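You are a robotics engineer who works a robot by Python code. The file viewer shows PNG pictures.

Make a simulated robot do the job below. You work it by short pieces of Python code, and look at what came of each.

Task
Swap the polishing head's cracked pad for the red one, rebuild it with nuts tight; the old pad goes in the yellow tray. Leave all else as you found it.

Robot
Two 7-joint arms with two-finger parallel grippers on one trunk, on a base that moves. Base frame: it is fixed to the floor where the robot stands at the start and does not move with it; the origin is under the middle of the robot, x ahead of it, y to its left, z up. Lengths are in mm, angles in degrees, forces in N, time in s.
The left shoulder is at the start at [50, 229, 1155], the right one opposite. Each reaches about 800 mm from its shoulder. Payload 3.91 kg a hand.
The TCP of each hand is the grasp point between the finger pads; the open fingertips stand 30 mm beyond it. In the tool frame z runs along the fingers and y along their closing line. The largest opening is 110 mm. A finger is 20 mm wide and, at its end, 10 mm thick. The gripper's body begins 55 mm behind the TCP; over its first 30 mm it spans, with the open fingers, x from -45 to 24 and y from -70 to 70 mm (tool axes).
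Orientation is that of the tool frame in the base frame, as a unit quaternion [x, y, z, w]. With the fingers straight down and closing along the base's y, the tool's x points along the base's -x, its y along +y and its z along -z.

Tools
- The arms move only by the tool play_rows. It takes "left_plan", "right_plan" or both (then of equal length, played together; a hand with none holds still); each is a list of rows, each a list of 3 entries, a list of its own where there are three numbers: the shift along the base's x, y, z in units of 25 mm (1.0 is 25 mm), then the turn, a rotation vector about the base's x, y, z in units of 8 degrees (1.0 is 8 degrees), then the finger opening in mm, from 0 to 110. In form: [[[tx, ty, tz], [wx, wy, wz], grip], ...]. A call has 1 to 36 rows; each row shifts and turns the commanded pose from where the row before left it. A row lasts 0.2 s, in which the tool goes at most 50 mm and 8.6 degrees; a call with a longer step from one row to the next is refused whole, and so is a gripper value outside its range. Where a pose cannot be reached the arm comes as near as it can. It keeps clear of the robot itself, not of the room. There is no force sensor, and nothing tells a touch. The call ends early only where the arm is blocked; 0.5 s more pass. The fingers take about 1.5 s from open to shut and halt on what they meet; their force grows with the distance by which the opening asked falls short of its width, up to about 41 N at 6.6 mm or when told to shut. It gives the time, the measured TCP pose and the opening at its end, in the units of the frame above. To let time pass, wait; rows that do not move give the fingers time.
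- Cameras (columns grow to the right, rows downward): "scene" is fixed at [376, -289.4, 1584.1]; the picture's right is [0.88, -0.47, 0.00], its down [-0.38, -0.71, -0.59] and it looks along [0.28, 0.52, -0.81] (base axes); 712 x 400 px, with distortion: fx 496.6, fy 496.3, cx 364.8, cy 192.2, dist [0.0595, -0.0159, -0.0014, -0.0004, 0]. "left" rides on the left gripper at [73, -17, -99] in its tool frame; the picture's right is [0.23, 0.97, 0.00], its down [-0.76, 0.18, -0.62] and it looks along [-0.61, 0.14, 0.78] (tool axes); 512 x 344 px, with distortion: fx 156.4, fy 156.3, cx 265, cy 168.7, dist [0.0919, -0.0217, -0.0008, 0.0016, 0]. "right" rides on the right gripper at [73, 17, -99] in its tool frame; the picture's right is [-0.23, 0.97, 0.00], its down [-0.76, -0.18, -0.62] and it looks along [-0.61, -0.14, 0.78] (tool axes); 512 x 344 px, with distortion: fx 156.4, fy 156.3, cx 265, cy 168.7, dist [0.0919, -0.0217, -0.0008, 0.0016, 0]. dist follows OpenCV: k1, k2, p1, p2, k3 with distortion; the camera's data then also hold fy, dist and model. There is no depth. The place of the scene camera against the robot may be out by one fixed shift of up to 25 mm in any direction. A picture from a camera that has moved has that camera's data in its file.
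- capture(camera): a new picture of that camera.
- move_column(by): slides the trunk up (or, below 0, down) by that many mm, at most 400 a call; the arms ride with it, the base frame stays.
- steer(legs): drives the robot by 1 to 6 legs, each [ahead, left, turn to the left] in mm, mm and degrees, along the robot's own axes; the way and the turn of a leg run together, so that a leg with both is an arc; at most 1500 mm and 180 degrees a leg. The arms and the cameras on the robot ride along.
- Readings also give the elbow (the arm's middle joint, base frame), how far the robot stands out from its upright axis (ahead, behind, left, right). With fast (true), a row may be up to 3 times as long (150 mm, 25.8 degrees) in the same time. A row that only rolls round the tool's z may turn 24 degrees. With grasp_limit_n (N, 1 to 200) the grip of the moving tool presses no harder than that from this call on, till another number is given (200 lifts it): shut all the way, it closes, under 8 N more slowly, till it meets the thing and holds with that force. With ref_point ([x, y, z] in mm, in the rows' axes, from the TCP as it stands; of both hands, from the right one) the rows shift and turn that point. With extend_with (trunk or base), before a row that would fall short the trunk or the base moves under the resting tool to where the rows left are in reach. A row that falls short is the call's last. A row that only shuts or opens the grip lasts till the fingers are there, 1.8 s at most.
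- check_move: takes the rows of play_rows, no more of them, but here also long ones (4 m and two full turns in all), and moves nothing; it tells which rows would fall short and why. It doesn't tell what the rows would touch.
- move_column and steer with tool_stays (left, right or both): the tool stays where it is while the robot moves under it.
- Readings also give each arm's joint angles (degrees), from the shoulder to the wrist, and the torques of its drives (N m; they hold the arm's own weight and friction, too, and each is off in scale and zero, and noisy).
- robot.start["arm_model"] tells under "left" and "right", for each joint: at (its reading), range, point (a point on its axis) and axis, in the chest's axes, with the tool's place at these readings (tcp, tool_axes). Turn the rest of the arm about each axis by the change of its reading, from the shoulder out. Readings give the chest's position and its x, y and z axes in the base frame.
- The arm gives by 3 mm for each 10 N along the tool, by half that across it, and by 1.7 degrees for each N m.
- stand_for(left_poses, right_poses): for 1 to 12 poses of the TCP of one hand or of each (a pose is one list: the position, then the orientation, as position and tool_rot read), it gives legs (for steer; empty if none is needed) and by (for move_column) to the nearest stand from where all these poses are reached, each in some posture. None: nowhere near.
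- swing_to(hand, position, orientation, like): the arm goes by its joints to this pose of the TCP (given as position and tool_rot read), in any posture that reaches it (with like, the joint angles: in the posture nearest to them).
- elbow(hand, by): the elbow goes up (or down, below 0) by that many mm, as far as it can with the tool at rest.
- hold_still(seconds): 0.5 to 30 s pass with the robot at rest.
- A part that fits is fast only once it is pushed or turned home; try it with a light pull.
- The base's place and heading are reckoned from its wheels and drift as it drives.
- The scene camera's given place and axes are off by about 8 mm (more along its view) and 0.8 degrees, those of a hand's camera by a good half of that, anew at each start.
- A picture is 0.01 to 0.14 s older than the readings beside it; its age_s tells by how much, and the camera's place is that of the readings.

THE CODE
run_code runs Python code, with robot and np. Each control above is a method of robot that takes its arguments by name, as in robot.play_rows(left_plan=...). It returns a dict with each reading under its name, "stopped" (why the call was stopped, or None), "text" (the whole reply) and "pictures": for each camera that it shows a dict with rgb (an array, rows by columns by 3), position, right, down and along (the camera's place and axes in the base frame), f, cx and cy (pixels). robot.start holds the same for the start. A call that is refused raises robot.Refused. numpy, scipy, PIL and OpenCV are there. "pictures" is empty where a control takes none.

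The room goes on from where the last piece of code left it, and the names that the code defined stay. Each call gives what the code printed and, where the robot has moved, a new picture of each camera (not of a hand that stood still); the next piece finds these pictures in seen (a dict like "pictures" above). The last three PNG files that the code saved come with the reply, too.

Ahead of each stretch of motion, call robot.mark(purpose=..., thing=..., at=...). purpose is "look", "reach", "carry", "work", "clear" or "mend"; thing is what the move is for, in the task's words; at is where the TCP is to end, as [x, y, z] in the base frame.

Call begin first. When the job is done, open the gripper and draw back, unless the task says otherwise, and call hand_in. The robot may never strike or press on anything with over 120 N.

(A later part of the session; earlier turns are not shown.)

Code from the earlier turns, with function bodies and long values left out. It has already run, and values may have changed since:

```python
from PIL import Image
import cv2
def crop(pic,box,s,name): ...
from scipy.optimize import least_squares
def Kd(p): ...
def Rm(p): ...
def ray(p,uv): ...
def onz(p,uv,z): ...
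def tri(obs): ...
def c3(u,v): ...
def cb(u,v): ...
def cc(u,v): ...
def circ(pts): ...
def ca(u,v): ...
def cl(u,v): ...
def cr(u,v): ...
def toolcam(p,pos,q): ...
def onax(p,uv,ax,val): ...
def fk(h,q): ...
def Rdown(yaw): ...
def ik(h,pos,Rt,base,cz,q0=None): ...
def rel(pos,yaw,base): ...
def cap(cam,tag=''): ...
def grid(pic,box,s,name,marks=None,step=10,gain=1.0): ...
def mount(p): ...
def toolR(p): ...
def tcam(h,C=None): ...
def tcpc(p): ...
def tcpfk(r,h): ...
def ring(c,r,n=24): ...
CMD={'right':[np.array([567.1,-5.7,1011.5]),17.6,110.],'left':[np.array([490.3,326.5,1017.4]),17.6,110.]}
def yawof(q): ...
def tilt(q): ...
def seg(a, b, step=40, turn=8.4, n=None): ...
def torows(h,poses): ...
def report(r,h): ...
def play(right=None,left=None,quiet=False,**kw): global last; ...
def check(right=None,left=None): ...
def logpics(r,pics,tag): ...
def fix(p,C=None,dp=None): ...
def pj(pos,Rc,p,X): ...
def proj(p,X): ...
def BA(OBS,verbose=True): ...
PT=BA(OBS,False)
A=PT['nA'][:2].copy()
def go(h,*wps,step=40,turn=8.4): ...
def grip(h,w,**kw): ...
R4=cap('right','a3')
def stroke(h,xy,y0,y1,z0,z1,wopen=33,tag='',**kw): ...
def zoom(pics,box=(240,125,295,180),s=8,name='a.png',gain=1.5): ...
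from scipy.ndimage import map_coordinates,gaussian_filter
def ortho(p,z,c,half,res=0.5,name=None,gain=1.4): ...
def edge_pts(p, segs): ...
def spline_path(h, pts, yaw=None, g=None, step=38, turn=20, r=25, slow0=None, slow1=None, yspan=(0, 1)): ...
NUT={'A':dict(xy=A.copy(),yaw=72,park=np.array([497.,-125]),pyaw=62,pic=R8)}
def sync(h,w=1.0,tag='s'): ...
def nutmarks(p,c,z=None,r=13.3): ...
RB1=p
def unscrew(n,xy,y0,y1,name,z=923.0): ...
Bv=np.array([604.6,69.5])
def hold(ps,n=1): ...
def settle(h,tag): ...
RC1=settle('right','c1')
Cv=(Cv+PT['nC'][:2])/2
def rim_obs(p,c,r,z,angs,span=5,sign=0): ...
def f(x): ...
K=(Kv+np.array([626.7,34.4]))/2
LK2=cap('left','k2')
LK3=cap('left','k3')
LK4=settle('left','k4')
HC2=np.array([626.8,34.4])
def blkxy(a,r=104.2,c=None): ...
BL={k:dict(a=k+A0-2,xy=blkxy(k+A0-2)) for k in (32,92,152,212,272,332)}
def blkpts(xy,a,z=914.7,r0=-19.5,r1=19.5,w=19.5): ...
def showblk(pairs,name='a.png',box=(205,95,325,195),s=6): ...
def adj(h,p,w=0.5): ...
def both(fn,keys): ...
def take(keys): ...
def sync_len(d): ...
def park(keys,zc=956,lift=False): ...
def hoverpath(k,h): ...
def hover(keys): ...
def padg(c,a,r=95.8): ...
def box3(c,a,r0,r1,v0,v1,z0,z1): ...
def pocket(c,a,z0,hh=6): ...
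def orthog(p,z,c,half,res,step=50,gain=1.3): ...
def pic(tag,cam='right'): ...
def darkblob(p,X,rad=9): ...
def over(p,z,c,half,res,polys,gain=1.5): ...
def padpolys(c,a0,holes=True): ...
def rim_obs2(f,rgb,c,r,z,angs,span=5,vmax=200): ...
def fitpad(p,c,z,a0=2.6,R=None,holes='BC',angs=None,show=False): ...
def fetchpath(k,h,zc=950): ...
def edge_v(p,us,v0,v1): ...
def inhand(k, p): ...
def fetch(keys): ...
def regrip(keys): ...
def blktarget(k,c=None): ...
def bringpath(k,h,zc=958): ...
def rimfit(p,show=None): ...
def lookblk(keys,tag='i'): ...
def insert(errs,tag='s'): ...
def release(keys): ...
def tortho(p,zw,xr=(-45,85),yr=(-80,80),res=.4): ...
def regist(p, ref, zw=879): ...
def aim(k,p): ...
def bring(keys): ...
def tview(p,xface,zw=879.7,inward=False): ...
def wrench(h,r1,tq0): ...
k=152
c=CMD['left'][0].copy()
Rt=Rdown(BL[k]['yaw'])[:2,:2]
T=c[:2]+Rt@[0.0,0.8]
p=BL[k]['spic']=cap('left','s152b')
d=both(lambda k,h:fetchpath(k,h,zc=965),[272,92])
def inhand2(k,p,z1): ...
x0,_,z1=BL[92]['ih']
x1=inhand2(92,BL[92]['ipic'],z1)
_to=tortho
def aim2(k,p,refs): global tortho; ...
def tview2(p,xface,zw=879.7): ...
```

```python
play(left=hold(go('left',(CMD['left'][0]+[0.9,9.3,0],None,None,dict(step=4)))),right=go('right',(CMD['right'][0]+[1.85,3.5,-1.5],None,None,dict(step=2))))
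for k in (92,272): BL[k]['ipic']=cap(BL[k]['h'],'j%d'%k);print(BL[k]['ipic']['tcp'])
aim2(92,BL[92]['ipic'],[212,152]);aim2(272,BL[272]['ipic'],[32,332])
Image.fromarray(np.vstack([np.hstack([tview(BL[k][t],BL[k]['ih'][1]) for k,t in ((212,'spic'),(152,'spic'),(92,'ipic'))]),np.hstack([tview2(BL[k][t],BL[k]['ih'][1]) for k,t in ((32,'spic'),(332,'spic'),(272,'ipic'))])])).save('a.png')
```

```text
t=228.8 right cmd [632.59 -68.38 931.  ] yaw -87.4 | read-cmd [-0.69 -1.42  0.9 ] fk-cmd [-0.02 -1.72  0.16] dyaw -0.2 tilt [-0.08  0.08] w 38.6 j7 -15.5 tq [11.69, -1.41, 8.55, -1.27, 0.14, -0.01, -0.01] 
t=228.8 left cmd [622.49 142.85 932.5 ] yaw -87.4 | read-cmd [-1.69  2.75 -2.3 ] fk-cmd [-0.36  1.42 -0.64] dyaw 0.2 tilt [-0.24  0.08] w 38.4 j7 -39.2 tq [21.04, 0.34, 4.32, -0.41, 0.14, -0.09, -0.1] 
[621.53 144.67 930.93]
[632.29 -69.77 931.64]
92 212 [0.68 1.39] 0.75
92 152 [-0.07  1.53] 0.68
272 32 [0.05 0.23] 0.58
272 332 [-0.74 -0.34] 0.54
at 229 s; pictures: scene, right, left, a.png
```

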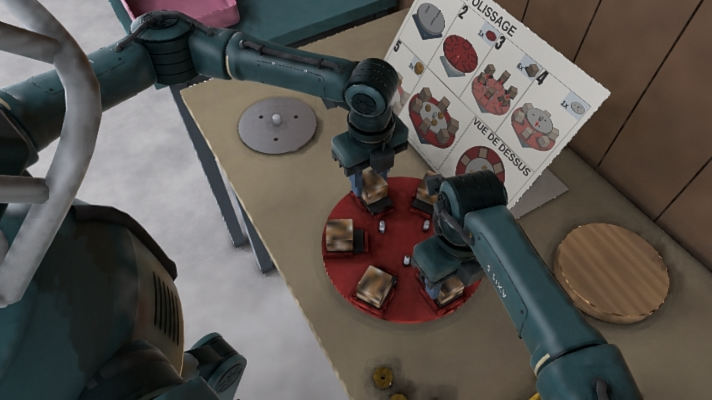

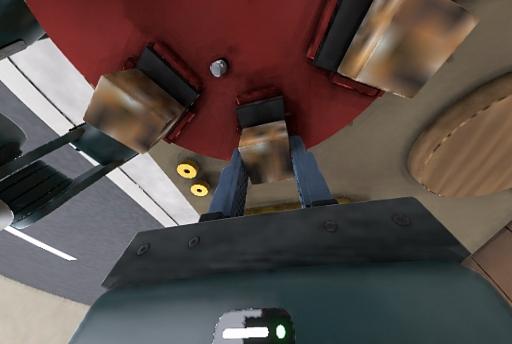

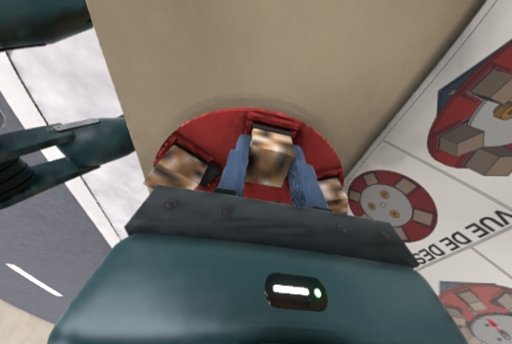

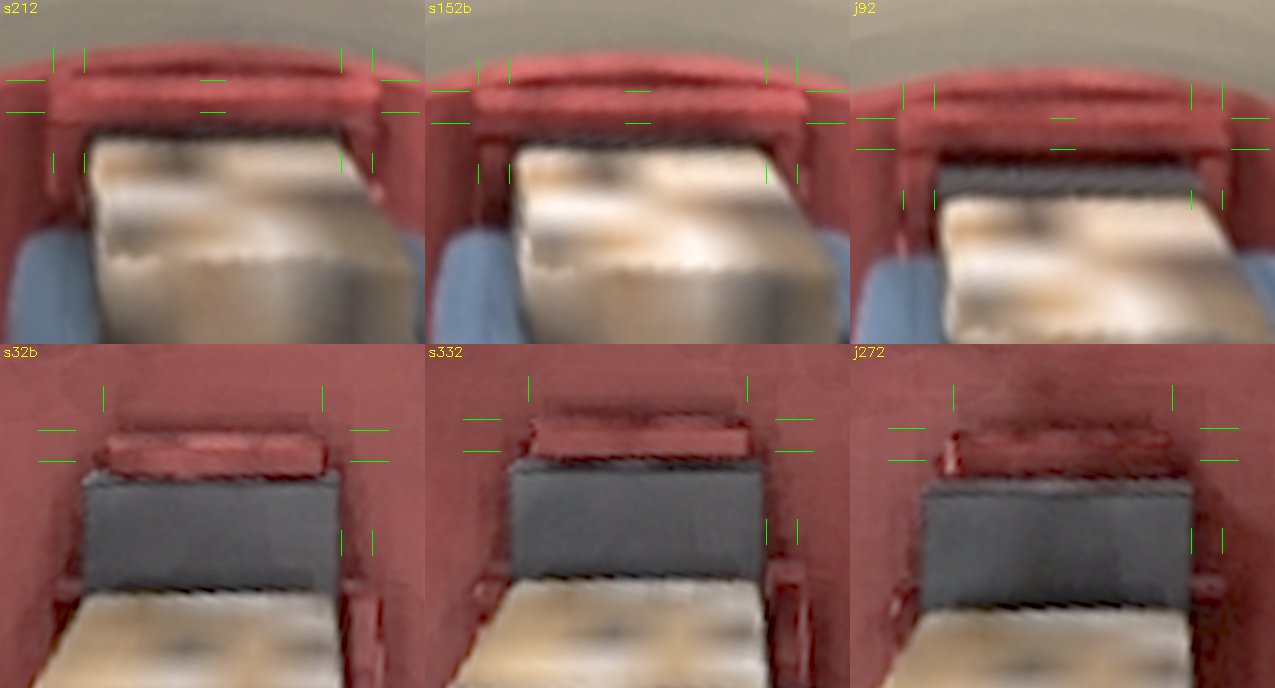

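```python
insert({272:np.array([-0.55,-0.15]),92:np.array([0.3,1.25])})
aim2(92,BL[92]['spic'],[212,152]);aim2(272,BL[272]['spic'],[32,332])
Image.fromarray(np.vstack([np.hstack([tview(BL[k][t],BL[k]['ih'][1]) for k,t in ((212,'spic'),(152,'spic'),(92,'spic'))]),np.hstack([tview2(BL[k][t],BL[k]['ih'][1]) for k,t in ((32,'spic'),(332,'spic'),(272,'spic'))])])).save('b.png')
```

```text
t=230.1 right cmd [632.04 -68.53 921.18] yaw -87.4 | read-cmd [-0.54 -1.57  2.12] fk-cmd [ 0.01 -1.86  1.81] dyaw -0.2 tilt [-0.08  0.08] w 38.6 j7 -15.5 tq [9.79, -2.27, 7.42, -1.28, 0.1, -0.32, -0.01] 
t=230.1 left cmd [622.79 144.1  922.53] yaw -87.4 | read-cmd [-1.29  2.    1.37] fk-cmd [-1.12  2.28  0.22] dyaw 0.2 tilt [-0.08 -0.08] w 38.4 j7 -39.5 tq [18.66, 0.86, 3.67, -0.47, -0.09, 0.13, -0.06] 
272 seat [631.59 -70.65 922.95] height over expected -0.0
92 seat [621.29 146.04 923.13] height over expected -0.1
92 212 [ 0.74 -6.22] 0.59
92 152 [-0.06  0.21] 0.83
272 32 [-0.22  0.54] 0.66
272 332 [-0.56 -0.05] 0.64
at 230 s; pictures: scene, right, left, a.png, b.png
```

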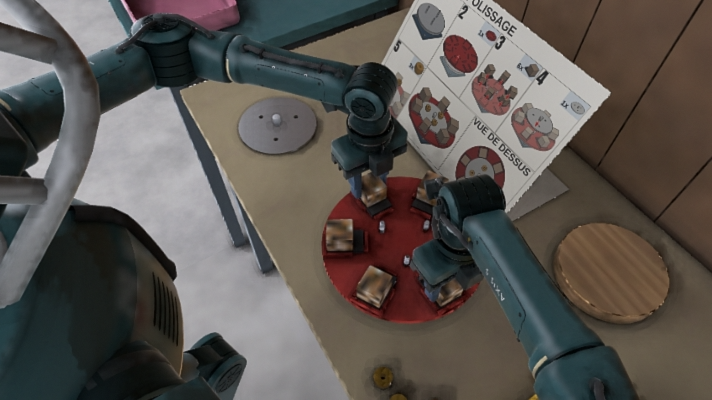

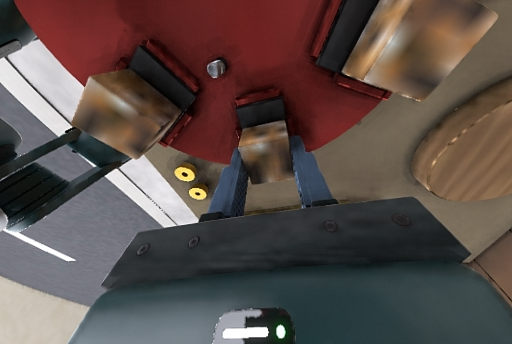

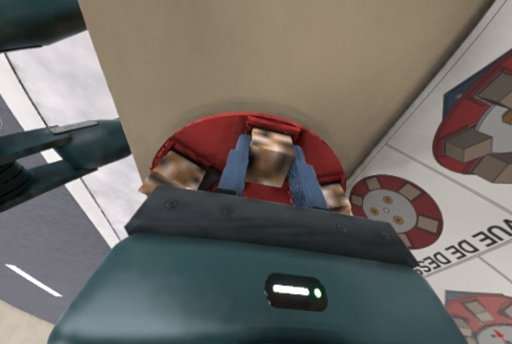

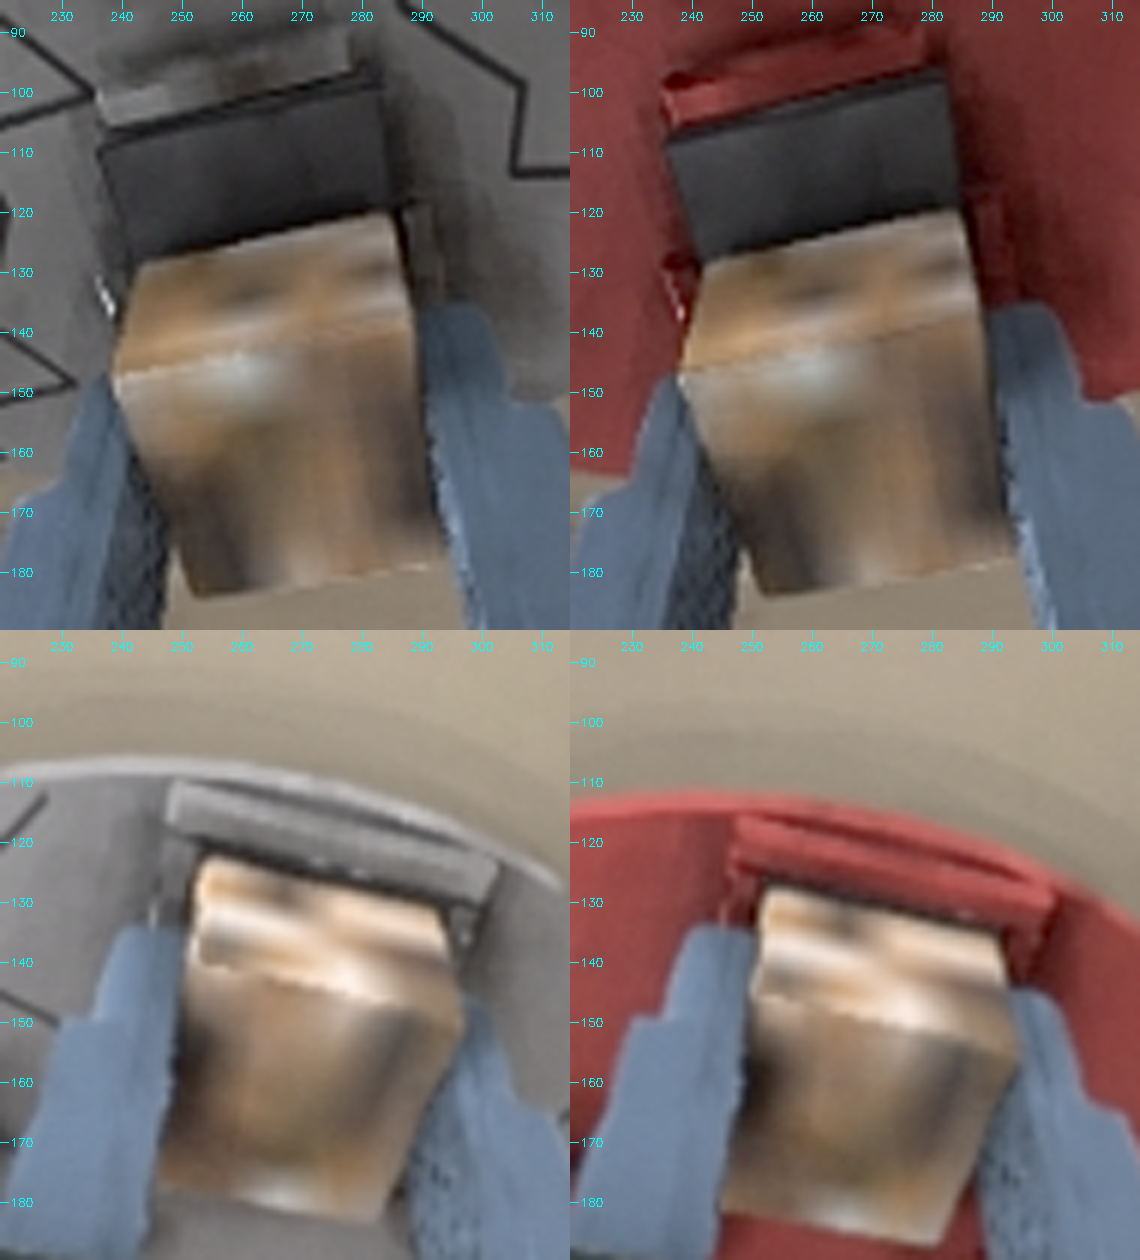

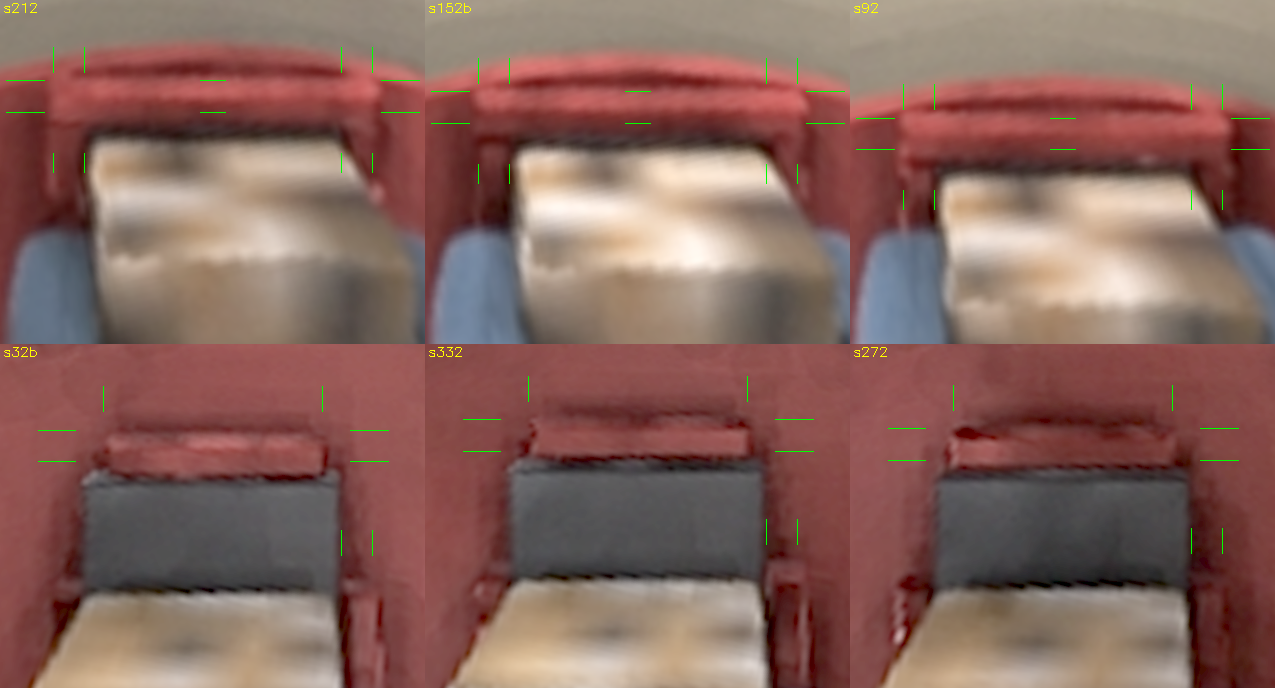

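```python
release([272,92])
CMD['left'][0]=CMD['left'][0]+[-1.2,2.0,-0.2];CMD['right'][0]=CMD['right'][0]+[-0.8,-1.3,0]
KP=np.array([560.3,425.4])
pl=spline_path('left',[[*CMD['left'][0][:2],965],[*KP,965],[*KP,880]],yaw=3,g=28,turn=8.2,slow0=8,slow1=4,step=36,yspan=(22,-30),r=25)
pk=np.array([497.5,-124.5])
ps=spline_path('right',[[*CMD['right'][0][:2],965],[*pk,965],[*pk,885]],yaw=62,g=36,turn=8.2,slow0=8,slow1=4,step=36,yspan=(24,-20),r=25)
print(len(pl),len(ps))
robot.mark(purpose='reach',thing='clamp plate',at=[*KP,857.4])
assert 'every row' in check(right=ps,left=pl)
play(right=ps,left=pl)
LQ=settle('left','q1');RQ=settle('right','na1')
a=grid(LQ,(215,90,335,190),6,None,proj(fix(LQ),ring([*KP,845.3],7.7,12)),gain=1.2)
b=grid(RQ,(215,90,335,190),6,None,nutmarks(RQ,pk,838),gain=1.6)
Image.fromarray(np.hstack([a,b])).save('a.png')
```

```text
15 22
every row is in reach
t=235.8 right cmd [ 497.5 -124.5  885. ] yaw 62.0 | read-cmd [ 2.1 -1.  -0.5] fk-cmd [ 2.88 -0.57  0.57] dyaw -0.2 tilt [0. 0.] w 35.7 j7 -146.9 tq [7.55, 0.12, 5.95, 0.43, 0.22, 0.03, 0.01] 
t=235.8 left cmd [560.3 425.4 880. ] yaw 3.0 | read-cmd [ 0.6  0.1 -1.5] fk-cmd [1.75 0.78 0.68] dyaw 0.1 tilt [-0.22 -0.24] w 27.6 j7 19.5 tq [17.56, 1.85, 4.08, -0.49, 0.1, -0.07, -0.05] 
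q1 pose [560.83 425.57 879.41] off [ 0.53  0.17 -0.59]
na1 pose [ 499.75 -126.36  883.6 ] off [ 2.25 -1.86 -1.4 ]
at 236 s; pictures: scene, right, left, a.png
```

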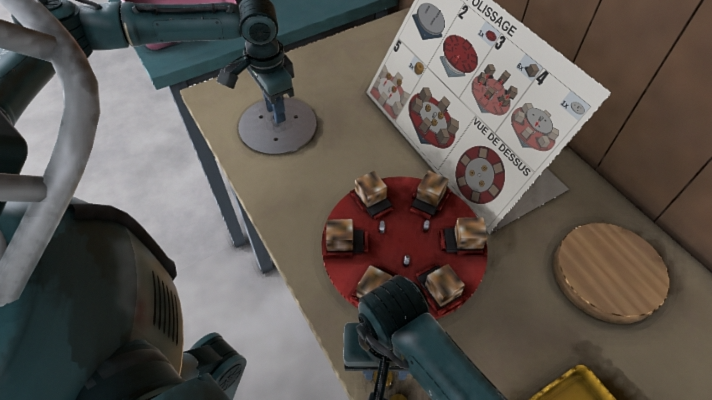

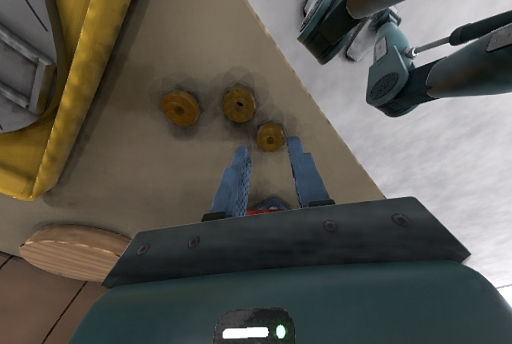

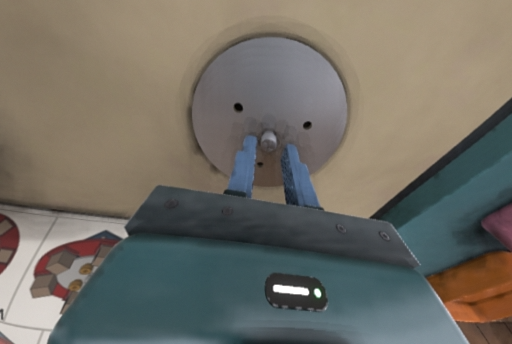

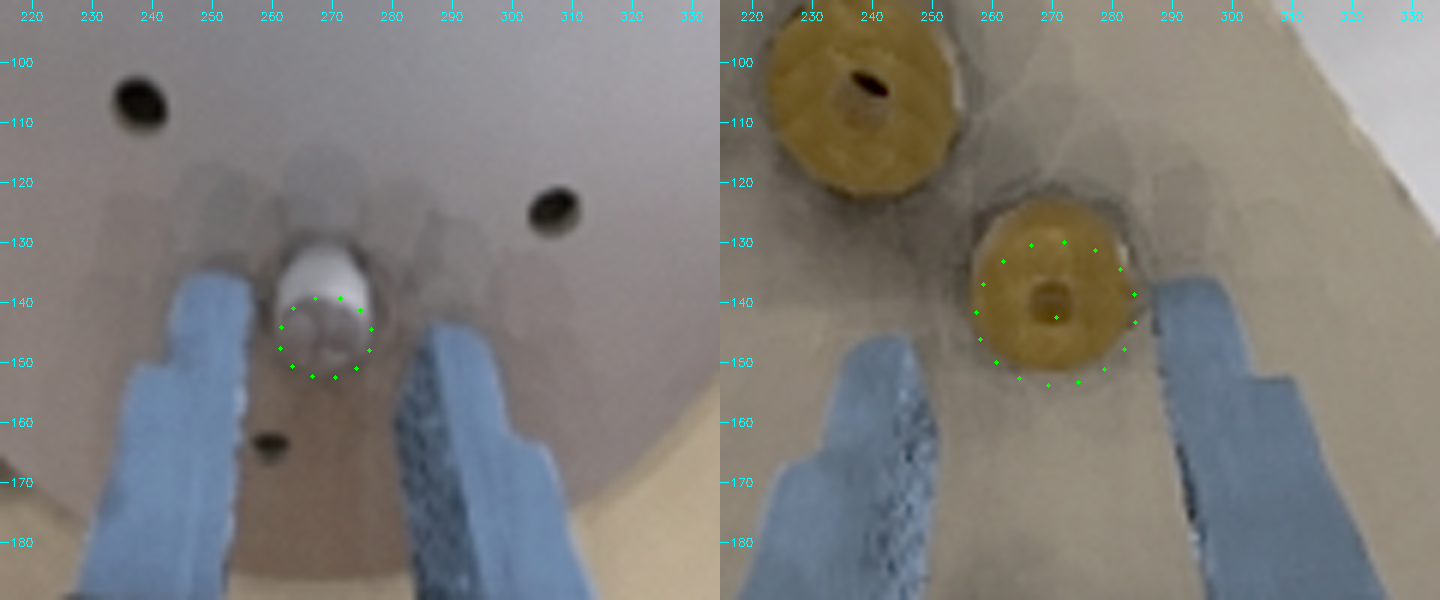

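```python
adj('left',LQ,.5)
KQ=onz(fix(LQ),(268.4,145.0),845.3)[:2]+[0.6,0];print(KQ)
play(left=spline_path('left',[[*KQ,857.6]],step=9,slow1=3))
robot.mark(purpose='carry',thing='clamp plate',at=[*K,921])
grip('left',0)
LQ2=cap('left','q2');print(LQ2['tcp'])
play(left=spline_path('left',[[*KQ,880]],step=12,slow0=4,slow1=8))
LQ3=settle('left','q3')
Image.fromarray(np.vstack([grid(p_,(215,100,335,170),10,None,gain=1.2,step=5) for p_ in (LK4,LQ3)])).save('a.png')
```

```text
[559.9  424.68]
t=236.9 left cmd [559.9  424.68 857.6 ] yaw 3.0 | read-cmd [-0.9  -1.08  1.4 ] fk-cmd [ 0.84 -0.38  1.95] dyaw 0.1 tilt [-0.22 -0.24] w 27.6 j7 19.5 tq [17.4, 2.04, 3.72, -0.33, 0.17, 0.0, -0.08] 
t=237.6 left cmd [559.9  424.68 857.6 ] yaw 3.0 | read-cmd [-0.9  -1.08  1.4 ] fk-cmd [ 0.84 -0.38  1.95] dyaw 0.1 tilt [-0.23 -0.12] w 14.7 j7 19.5 tq [17.77, 2.46, 3.9, -0.06, 0.19, -0.03, -0.03] 
[559.65 424.09 858.78]
t=238.6 left cmd [559.9  424.68 880.  ] yaw 3.0 | read-cmd [ 0.2  -0.68 -0.7 ] fk-cmd [ 0.51 -1.04  0.4 ] dyaw 0.1 tilt [-0.22 -0.24] w 14.7 j7 20.0 tq [18.77, 2.66, 4.59, 0.03, 0.11, -0.17, 0.03] 
q3 pose [560.14 423.49 879.5 ] off [ 0.23 -1.19 -0.5 ]
at 239 s; pictures: scene, left, a.png
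```

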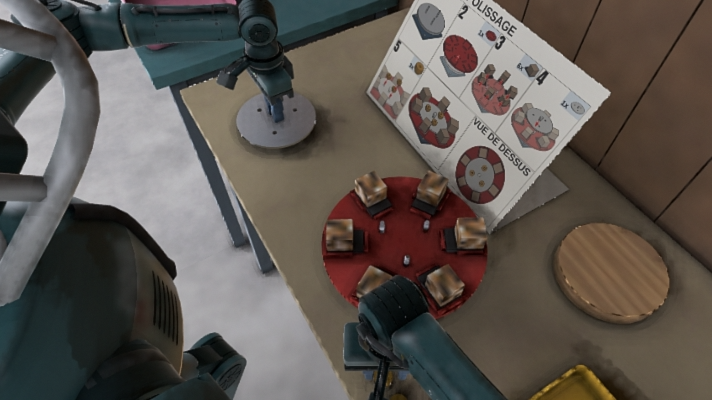

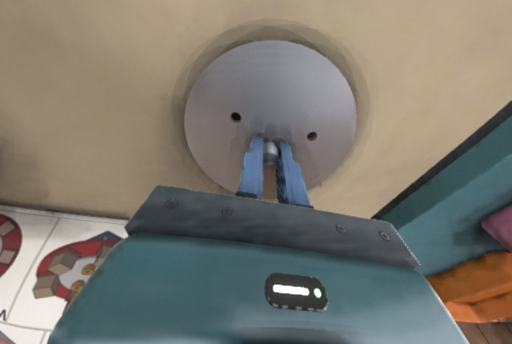

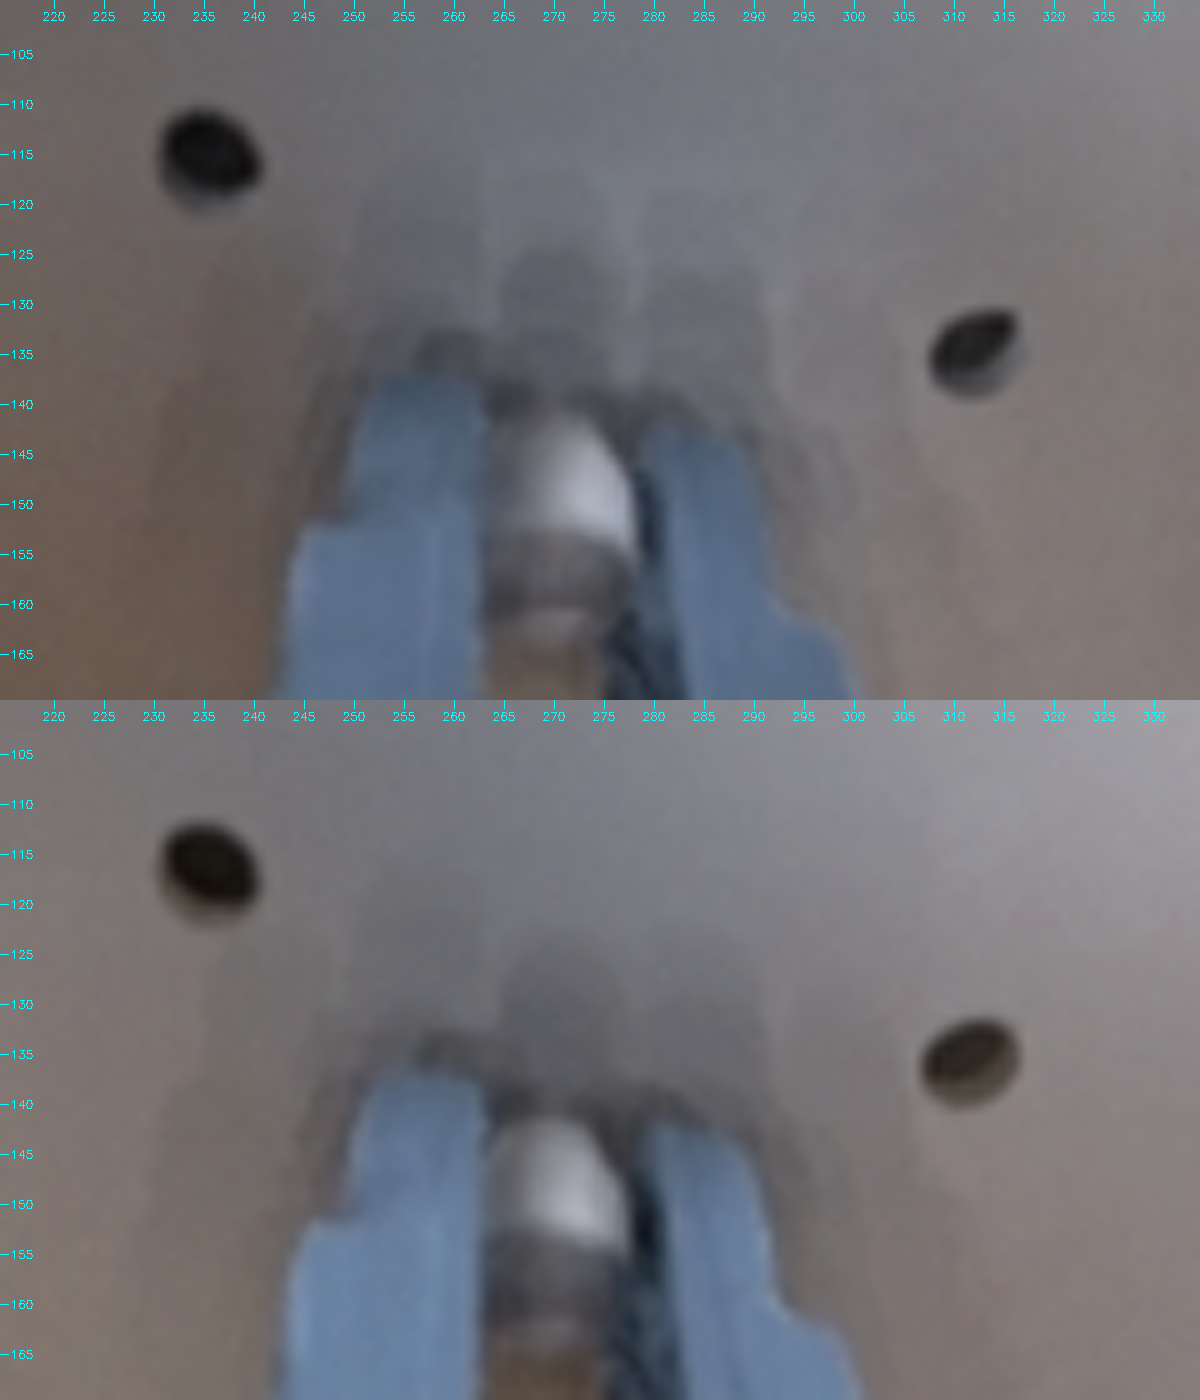

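```python
tcL=tcam('left')
h0=np.array([onz(tcL,uv,33.6) for uv in ((235.6,115.6),(312.3,134.9))]);h1=np.array([onz(tcL,uv,34.9) for uv in ((235.4,116.9),(311.6,135.8))])
print(h0,h1)
sW=np.array([onz(fix(LK2),uv,900.2) for uv in ((233.8,122.4),(315.5,141.2))]);print('studs by left camera',sW,PT['nA'],PT['nB'])
R3_=Rdown(3)
T1=LK3['tcp'][:2]+(R3_@(h0-h1).mean(0))[:2];T2=(sW-h1@R3_.T).mean(0)[:2];print(T1,T2)
dyaw=np.degrees(np.arctan2(*(sW[1]-sW[0])[1::-1])-np.arctan2(*(R3_@(h1[1]-h1[0]))[1::-1]));print('dyaw',dyaw)
KT=(T1+T2)/2
pl=hold(spline_path('left',[[*KQ,985],[*KT,985],[*KT,943.5]],slow0=10,slow1=3,step=34,r=22))
assert 'every row' in check(left=pl)
play(left=pl)
LQ4=cap('left','q4');print(LQ4['tcp'],KT-LQ4['tcp'][:2])
Image.fromarray(np.hstack([over(q,914.7,HC2,135,.45,[blkpts(blkxy(k+.6,104.2),k+.6)[[0,1,3,2],:2] for k in BL],gain=1.2) for q in (LK4,LQ4)])).save('b.png')
grid(LQ4,(215,100,335,170),10,'a.png',gain=1.4,step=5)
```

```text
[[ 23.   -35.51  33.6 ]
 [ 21.66  36.4   33.6 ]] [[ 21.3  -35.7   34.9 ]
 [ 20.12  36.71  34.9 ]]
studs by left camera [[608.41  -2.01 900.2 ]
 [604.67  68.7  900.2 ]] [607.6   -2.6  903.64] [604.31  69.49 903.77]
[627.35  34.04] [627.25  33.92]
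dyaw 0.9601588942974676
every row is in reach
t=243.3 left cmd [627.3   33.98 943.5 ] yaw 3.0 | read-cmd [-0.7  -0.48  0.9 ] fk-cmd [ 0.34 -1.47  0.12] dyaw 0.1 tilt [-0.11 -0.23] w 14.7 j7 56.7 tq [19.85, 0.16, 4.33, 0.09, 0.1, -0.05, -0.03] 
[627.09  33.8  943.71] [0.2  0.18]
at 243 s; pictures: scene, left, b.png, a.png
```

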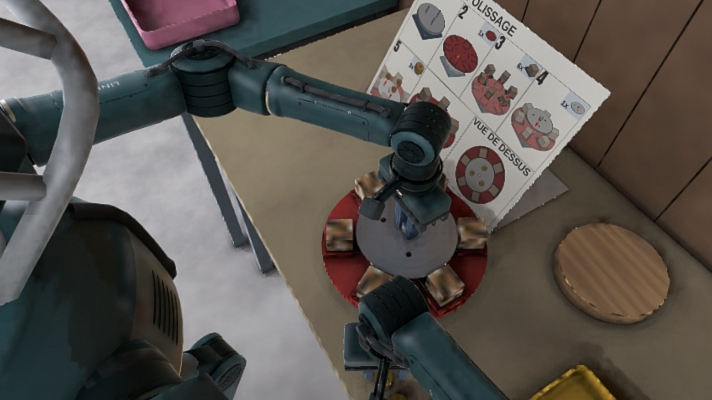

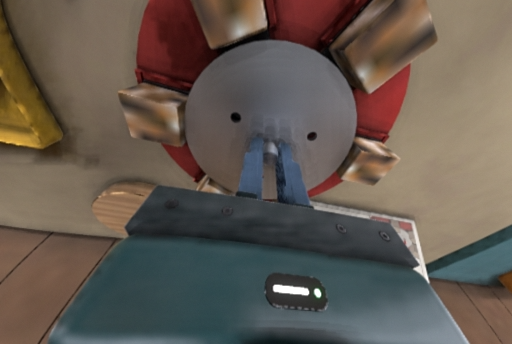

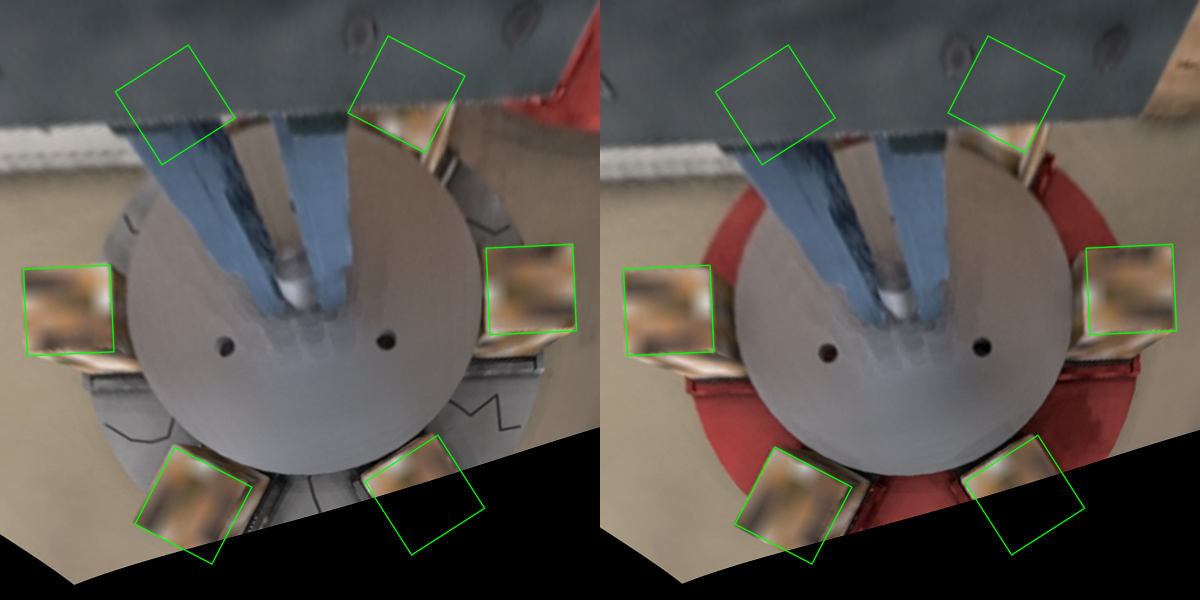

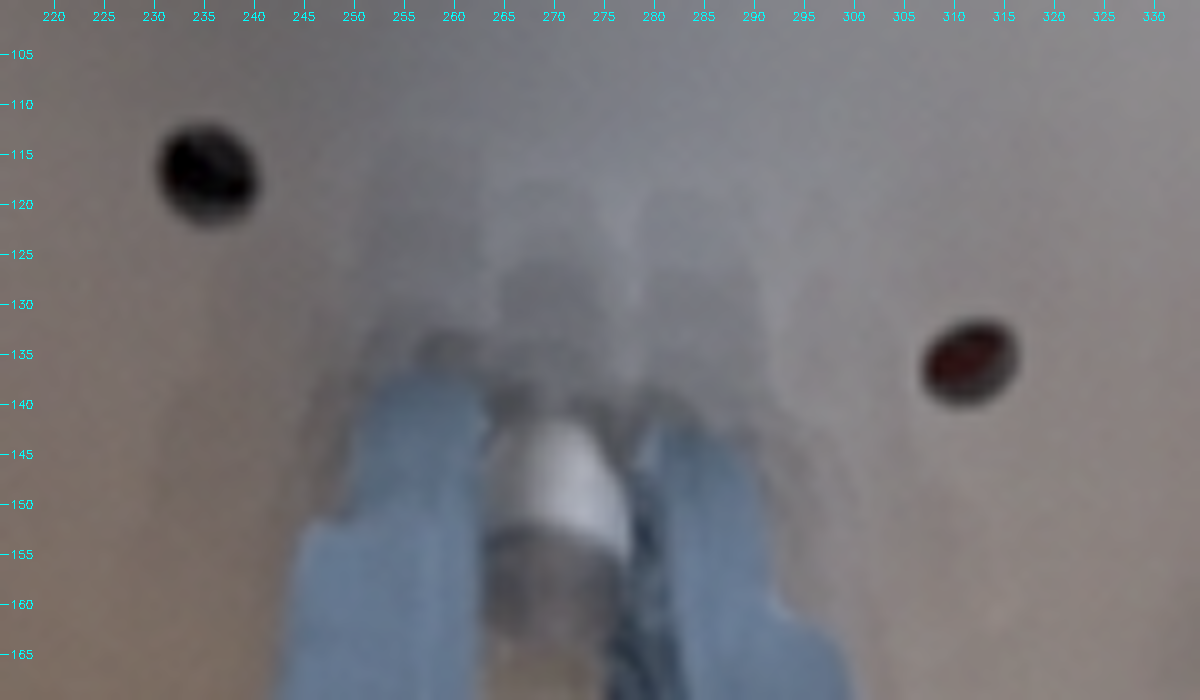

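```python
robot.mark(purpose='work',thing='clamp plate',at=[*KT,921])
KT2=KT+[0.2,0.2]
play(left=go('left',([*KT2,942],3.6,None),([*KT2,932],3.6,None,dict(step=2.5))))
LQ5=cap('left','q5');print(LQ5['tcp'])
grid(LQ5,(215,100,335,170),10,'a.png',gain=1.4,step=5)
```

```text
t=244.6 left cmd [627.5   34.18 932.  ] yaw 3.6 | read-cmd [-1.   -0.68  1.3 ] fk-cmd [-0.29 -1.64  1.22] dyaw 0.1 tilt [-0.11 -0.12] w 14.7 j7 57.2 tq [19.73, -1.37, 3.88, -0.38, 0.4, 0.15, -0.08] 
[626.9   33.03 933.39]
at 245 s; pictures: scene, left, a.png
```

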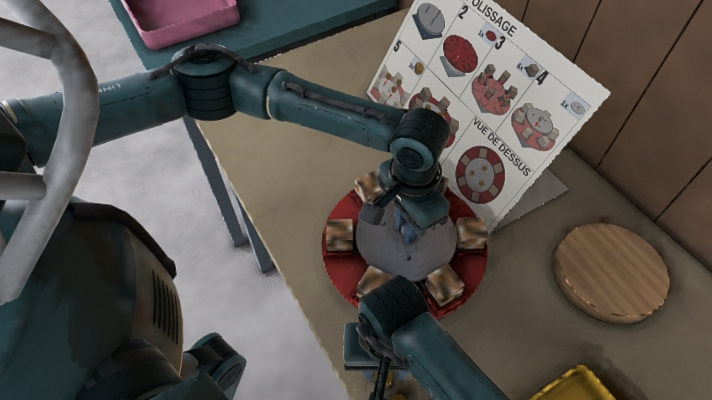

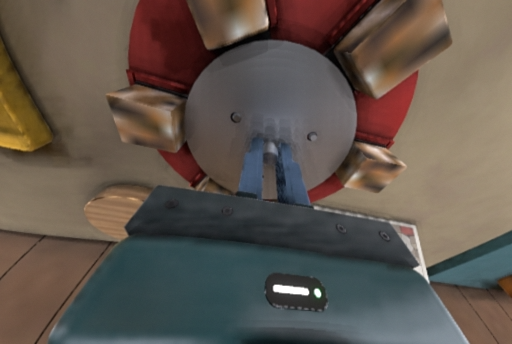

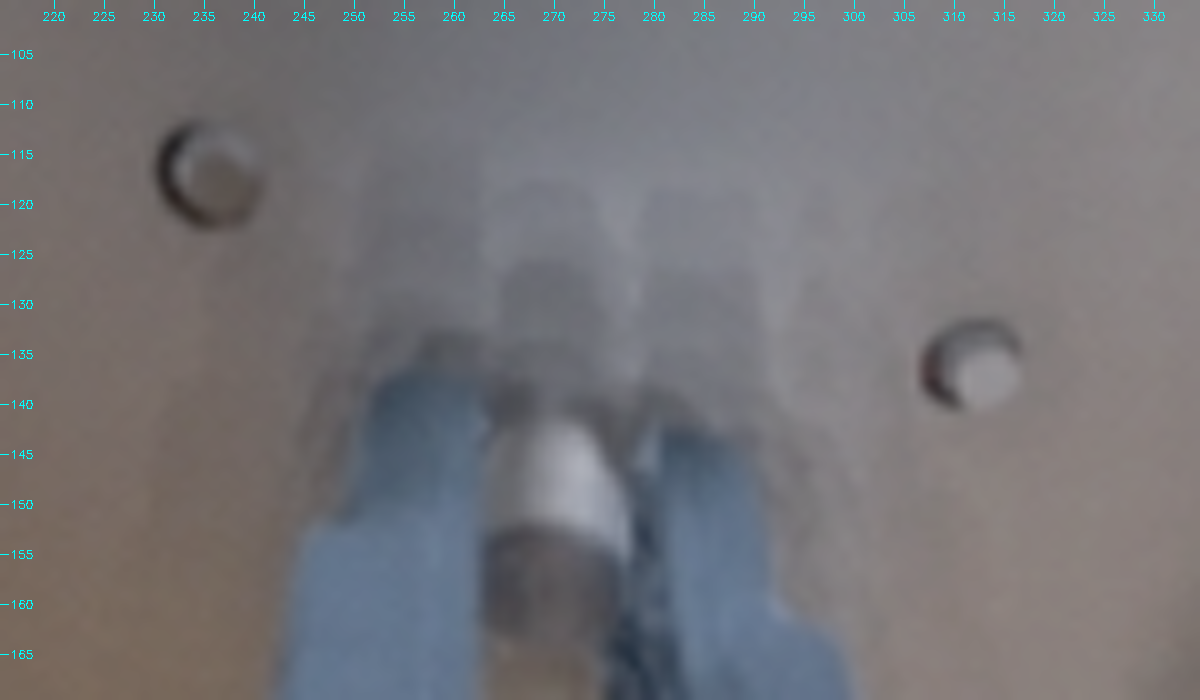

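```python
KT3=KT2+[0.3,0.9]
play(left=go('left',([*KT3,929],None,None),([*KT3,919],None,None,dict(step=3))))
LQ6=cap('left','q6');print(LQ6['tcp'])
Image.fromarray(np.vstack([grid(p_,(215,100,335,170),8,None,gain=1.3,step=5) for p_ in (LK3,LQ6)])).save('a.png')
```

```text
t=245.8 left cmd [627.8   35.08 919.  ] yaw 3.6 | read-cmd [-2.2  -0.98  1.8 ] fk-cmd [-1.23 -2.38  2.51] dyaw 0.1 tilt [-0.23 -0.01] w 14.7 j7 56.9 tq [17.62, -0.8, 3.05, -0.45, -0.02, 0.06, -0.1] 
[626.08  33.71 921.26]
at 246 s; pictures: scene, left, a.png
```

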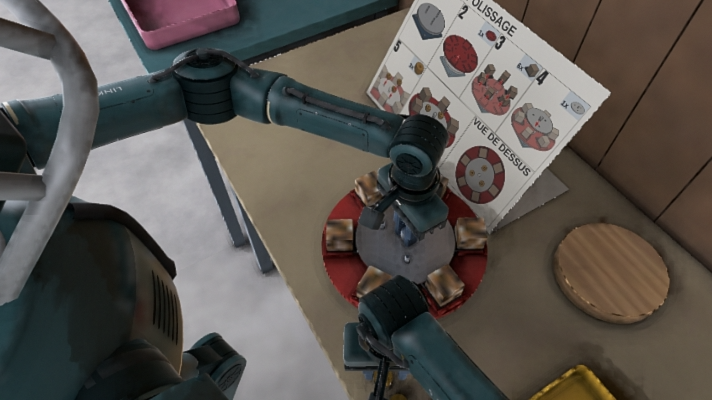

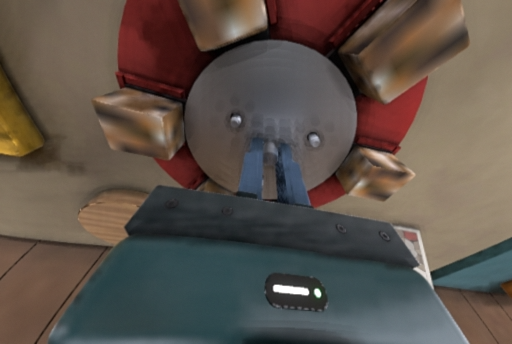

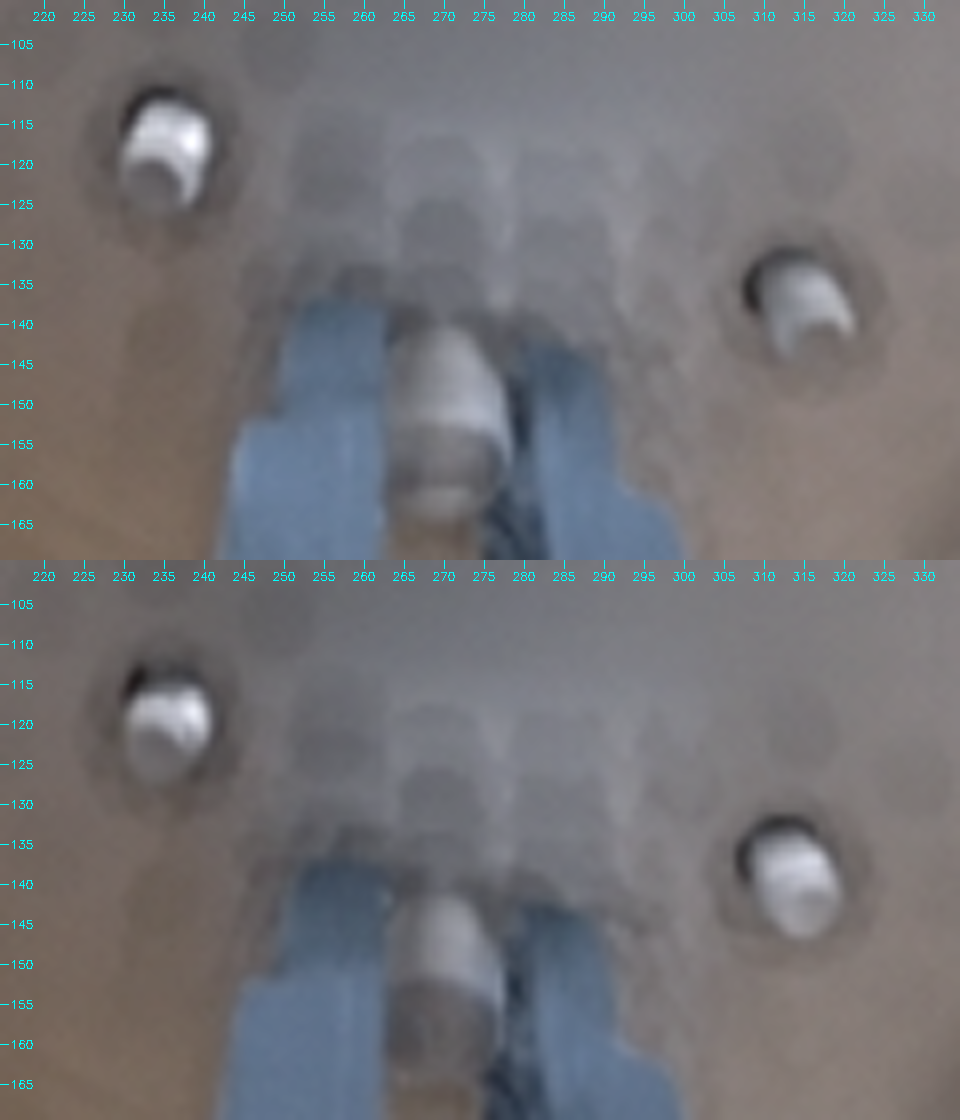

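```python
def nutfit(p,c,z,R=13.15,half=75):
    f=fix(p);im=p['rgb'].astype(float);yel=(im[...,0]-im[...,2])/(im[...,0]+im[...,2]+20)
    c=np.array(c,float)
    for it in range(2):
        a0=np.degrees(np.arctan2(*(c-f['position'][:2])[::-1]));pts=[]
        for a in np.arange(a0-half,a0+half+1,5):
            d=np.array([np.cos(np.radians(a)),np.sin(np.radians(a)),0]);t=np.linspace(-4.5,4.5,73)
            uv=proj(f,np.array([*c,z])+np.outer(R+t,d));pr=map_coordinates(yel,[uv[:,1],uv[:,0]],order=1)
            lum=map_coordinates(im[...,0]-im[...,2],[uv[:,1],uv[:,0]],order=1)
            hi=lum[:8].mean();k0=np.argmax(lum<0.62*hi+0.38*lum[-14:].max())
            lo=lum[min(k0+12,72)]
            if hi-lo<12: continue
            k=np.argmax(lum<(hi+lo)/2);pts.append(onz(f,uv[k],z)[:2])
        pts=np.array(pts);s=least_squares(lambda x:np.linalg.norm(pts-x,axis=1)-R,c,loss='cauchy',f_scale=.4);c=s.x
    return c
for q,c,z in ((R4,A,903.8),(RB1,Bv,903.8),(RC1,Cv,903.8)): print(nutfit(q,c,z),proj(fix(q),[*nutfit(q,c,z),z]))
NP={n:nutfit(RQ,c,838) for n,c in dict(A=(497,-126.5),B=(497,-168),C=(540,-199)).items()};print(NP,onz(fix(RQ),(270,139.8),838))
robot.mark(purpose='clear',thing='clamp plate',at=[490,326,1010])
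play(left=[(CMD['left'][0]+[0,0,2],3.6,0),(CMD['left'][0]+[0,0,2],3.6,28)],quiet=True)
adj('right',RQ,.7)
pl=spline_path('left',[[*KT3,985],[490,326,1010]],yaw=17.6,g=60,turn=8.2,slow0=8,slow1=10,step=36,yspan=(40,-1),r=25)
ps=spline_path('right',[[*NP['A'],872],[*NP['A'],856]],step=8,slow1=3)
ps=[tuple(CMD['right'])]*(len(pl)-len(ps))+ps
robot.mark(purpose='reach',thing='near nut',at=[*NP['A'],856])
assert 'every row' in check(right=ps,left=pl)
play(right=ps,left=pl)
p=cap('right','na2');c=nutfit(p,NP['A'],838);print(p['tcp'],c,'in tool',Rdown(62)[:2,:2].T@(c-p['tcp'][:2]))
grid(p,(235,120,305,185),12,'a.png',nutmarks(p,c,838),gain=1.6,step=5)
```

```text
[607.44  -3.24] [[267.6  157.03]]
[605.23  70.3 ] [[269.33 143.6 ]]
[669.05  36.18] [[267.53 147.45]]
{'A': array([ 495.91, -127.41]), 'B': array([ 496.75, -168.83]), 'C': array([ 538.18, -198.85])} [ 496.02 -127.08  838.  ]
every row is in reach
t=249.9 right cmd [ 495.91 -127.41  856.  ] yaw 62.0 | read-cmd [-1.31  0.91  0.7 ] fk-cmd [-1.71  0.98  0.64] dyaw -0.2 tilt [-0.06  0.1 ] w 35.7 j7 -145.3 tq [8.38, 0.27, 5.91, 0.45, 0.16, -0.01, 0.01] 
t=249.9 left cmd [ 490.  326. 1010.] yaw 17.6 | read-cmd [ 0.2 -2.5  1.7] fk-cmd [ 0.45 -2.36  1.08] dyaw 0.2 tilt [-0.06 -0.36] w 60.1 j7 59.1 tq [14.82, 1.74, 3.78, -1.11, 0.1, 0.0, -0.08] 
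[ 494.82 -126.26  856.91] [ 495.15 -127.32] in tool [ 0.78 -0.79]
at 250 s; pictures: scene, right, left, a.png
```

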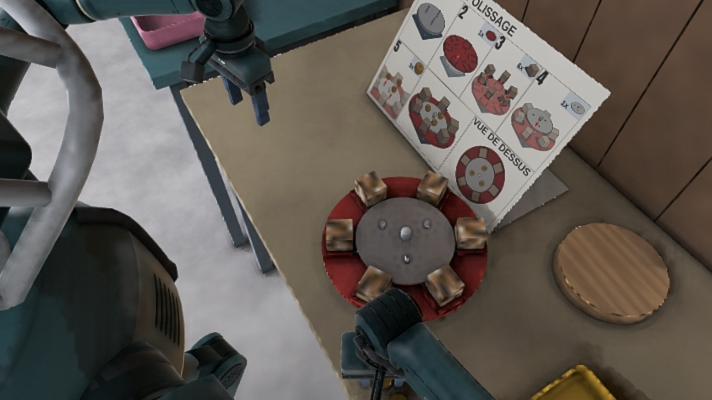

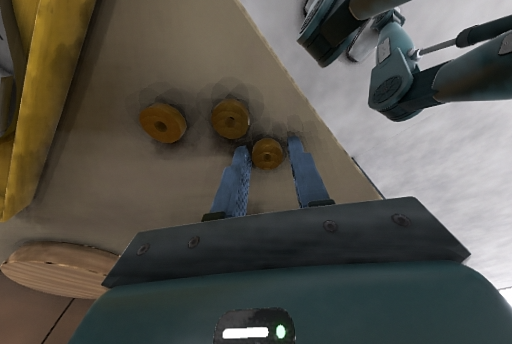

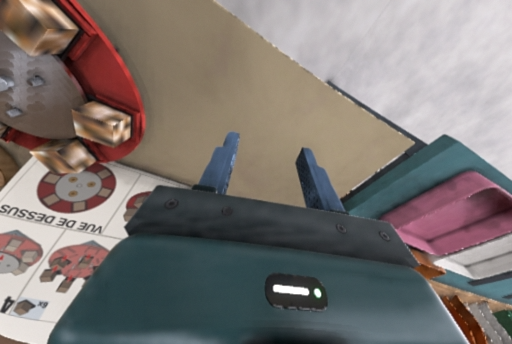

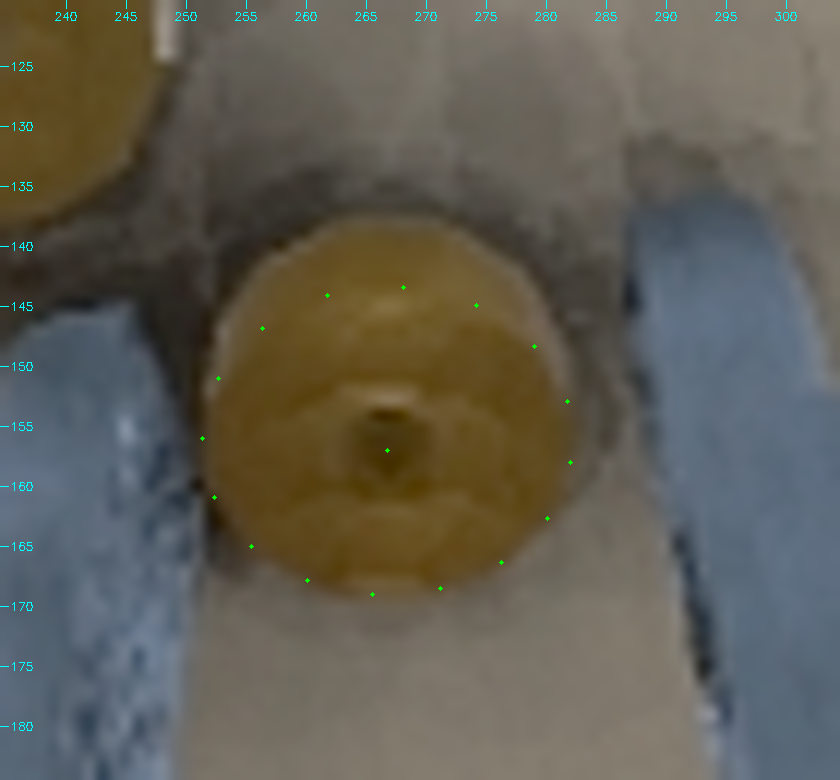

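```python
def picknut(n,p,c,yaw,name):
    d=c-p['tcp'][:2];c0=CMD['right'][0]+[d[0],d[1],(856.2-p['tcp'][2])*.7]
    robot.mark(purpose='carry',thing=name,at=[*NUT[n]['xy'],927])
    play(right=[(c0,CMD['right'][1],CMD['right'][2]),(c0,CMD['right'][1],CMD['right'][2]),(c0,CMD['right'][1],0)])
    g=cap('right','ng'+n);NUT[n]['top']=g['tcp'][2]-838.0;print('top below TCP',NUT[n]['top'])
    xy=NUT[n]['xy']
    ps=hold(spline_path('right',[[*c0[:2],972],[*xy,972],[*xy,960]],yaw=yaw,slow0=6,slow1=4,turn=8.2,step=36,yspan=(30,-12),r=22))
    assert 'every row' in check(right=ps)
    play(right=ps)
    q=cap('right','nh'+n);print(q['tcp']);NUT[n]['hpic']=q
    cc_=nutfit(q,q['tcp'][:2],q['tcp'][2]-NUT[n]['top'],half=35);NUT[n]['ih']=cc_-q['tcp'][:2];print('nut off axis',NUT[n]['ih'])
    m=np.vstack([ring([*NUT[k]['xy'],900.2],3,8) for k in 'ABC']+[ring([*cc_,q['tcp'][2]-NUT[n]['top']],4.1,10)])
    grid(q,(230,110,310,180),13,'a.png',proj(fix(q),m),gain=1.5,step=5)
    return q
NUT['A']['xy']=np.array([607.6,-2.6]);NUT['B']['xy']=np.array([604.5,69.6]);NUT['C']['xy']=np.array([668.6,36.3])
q=picknut('A',p,c,72,'near nut')
```

```text
t=250.9 right cmd [ 496.25 -128.47  855.51] yaw 62.0 | read-cmd [-3.35  0.67  0.69] fk-cmd [-2.42  1.66  0.49] dyaw -0.2 tilt [0. 0.] w 26.1 j7 -145.4 tq [7.8, -0.27, 5.79, 0.5, 0.18, -0.01, -0.01] 
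top below TCP 17.849814083049864
every row is in reach
t=253.6 right cmd [607.6  -2.6 960. ] yaw 72.0 | read-cmd [-2.6  1.4  1.1] fk-cmd [-2.27  1.    0.9 ] dyaw -0.2 tilt [-0.07  0.09] w 26.1 j7 -165.6 tq [11.34, -1.22, 8.01, -0.95, 0.08, -0.03, -0.02] 
[605.33  -0.96 960.66]
nut off axis [-0.61  0.1 ]
at 254 s; pictures: scene, right, a.png
```

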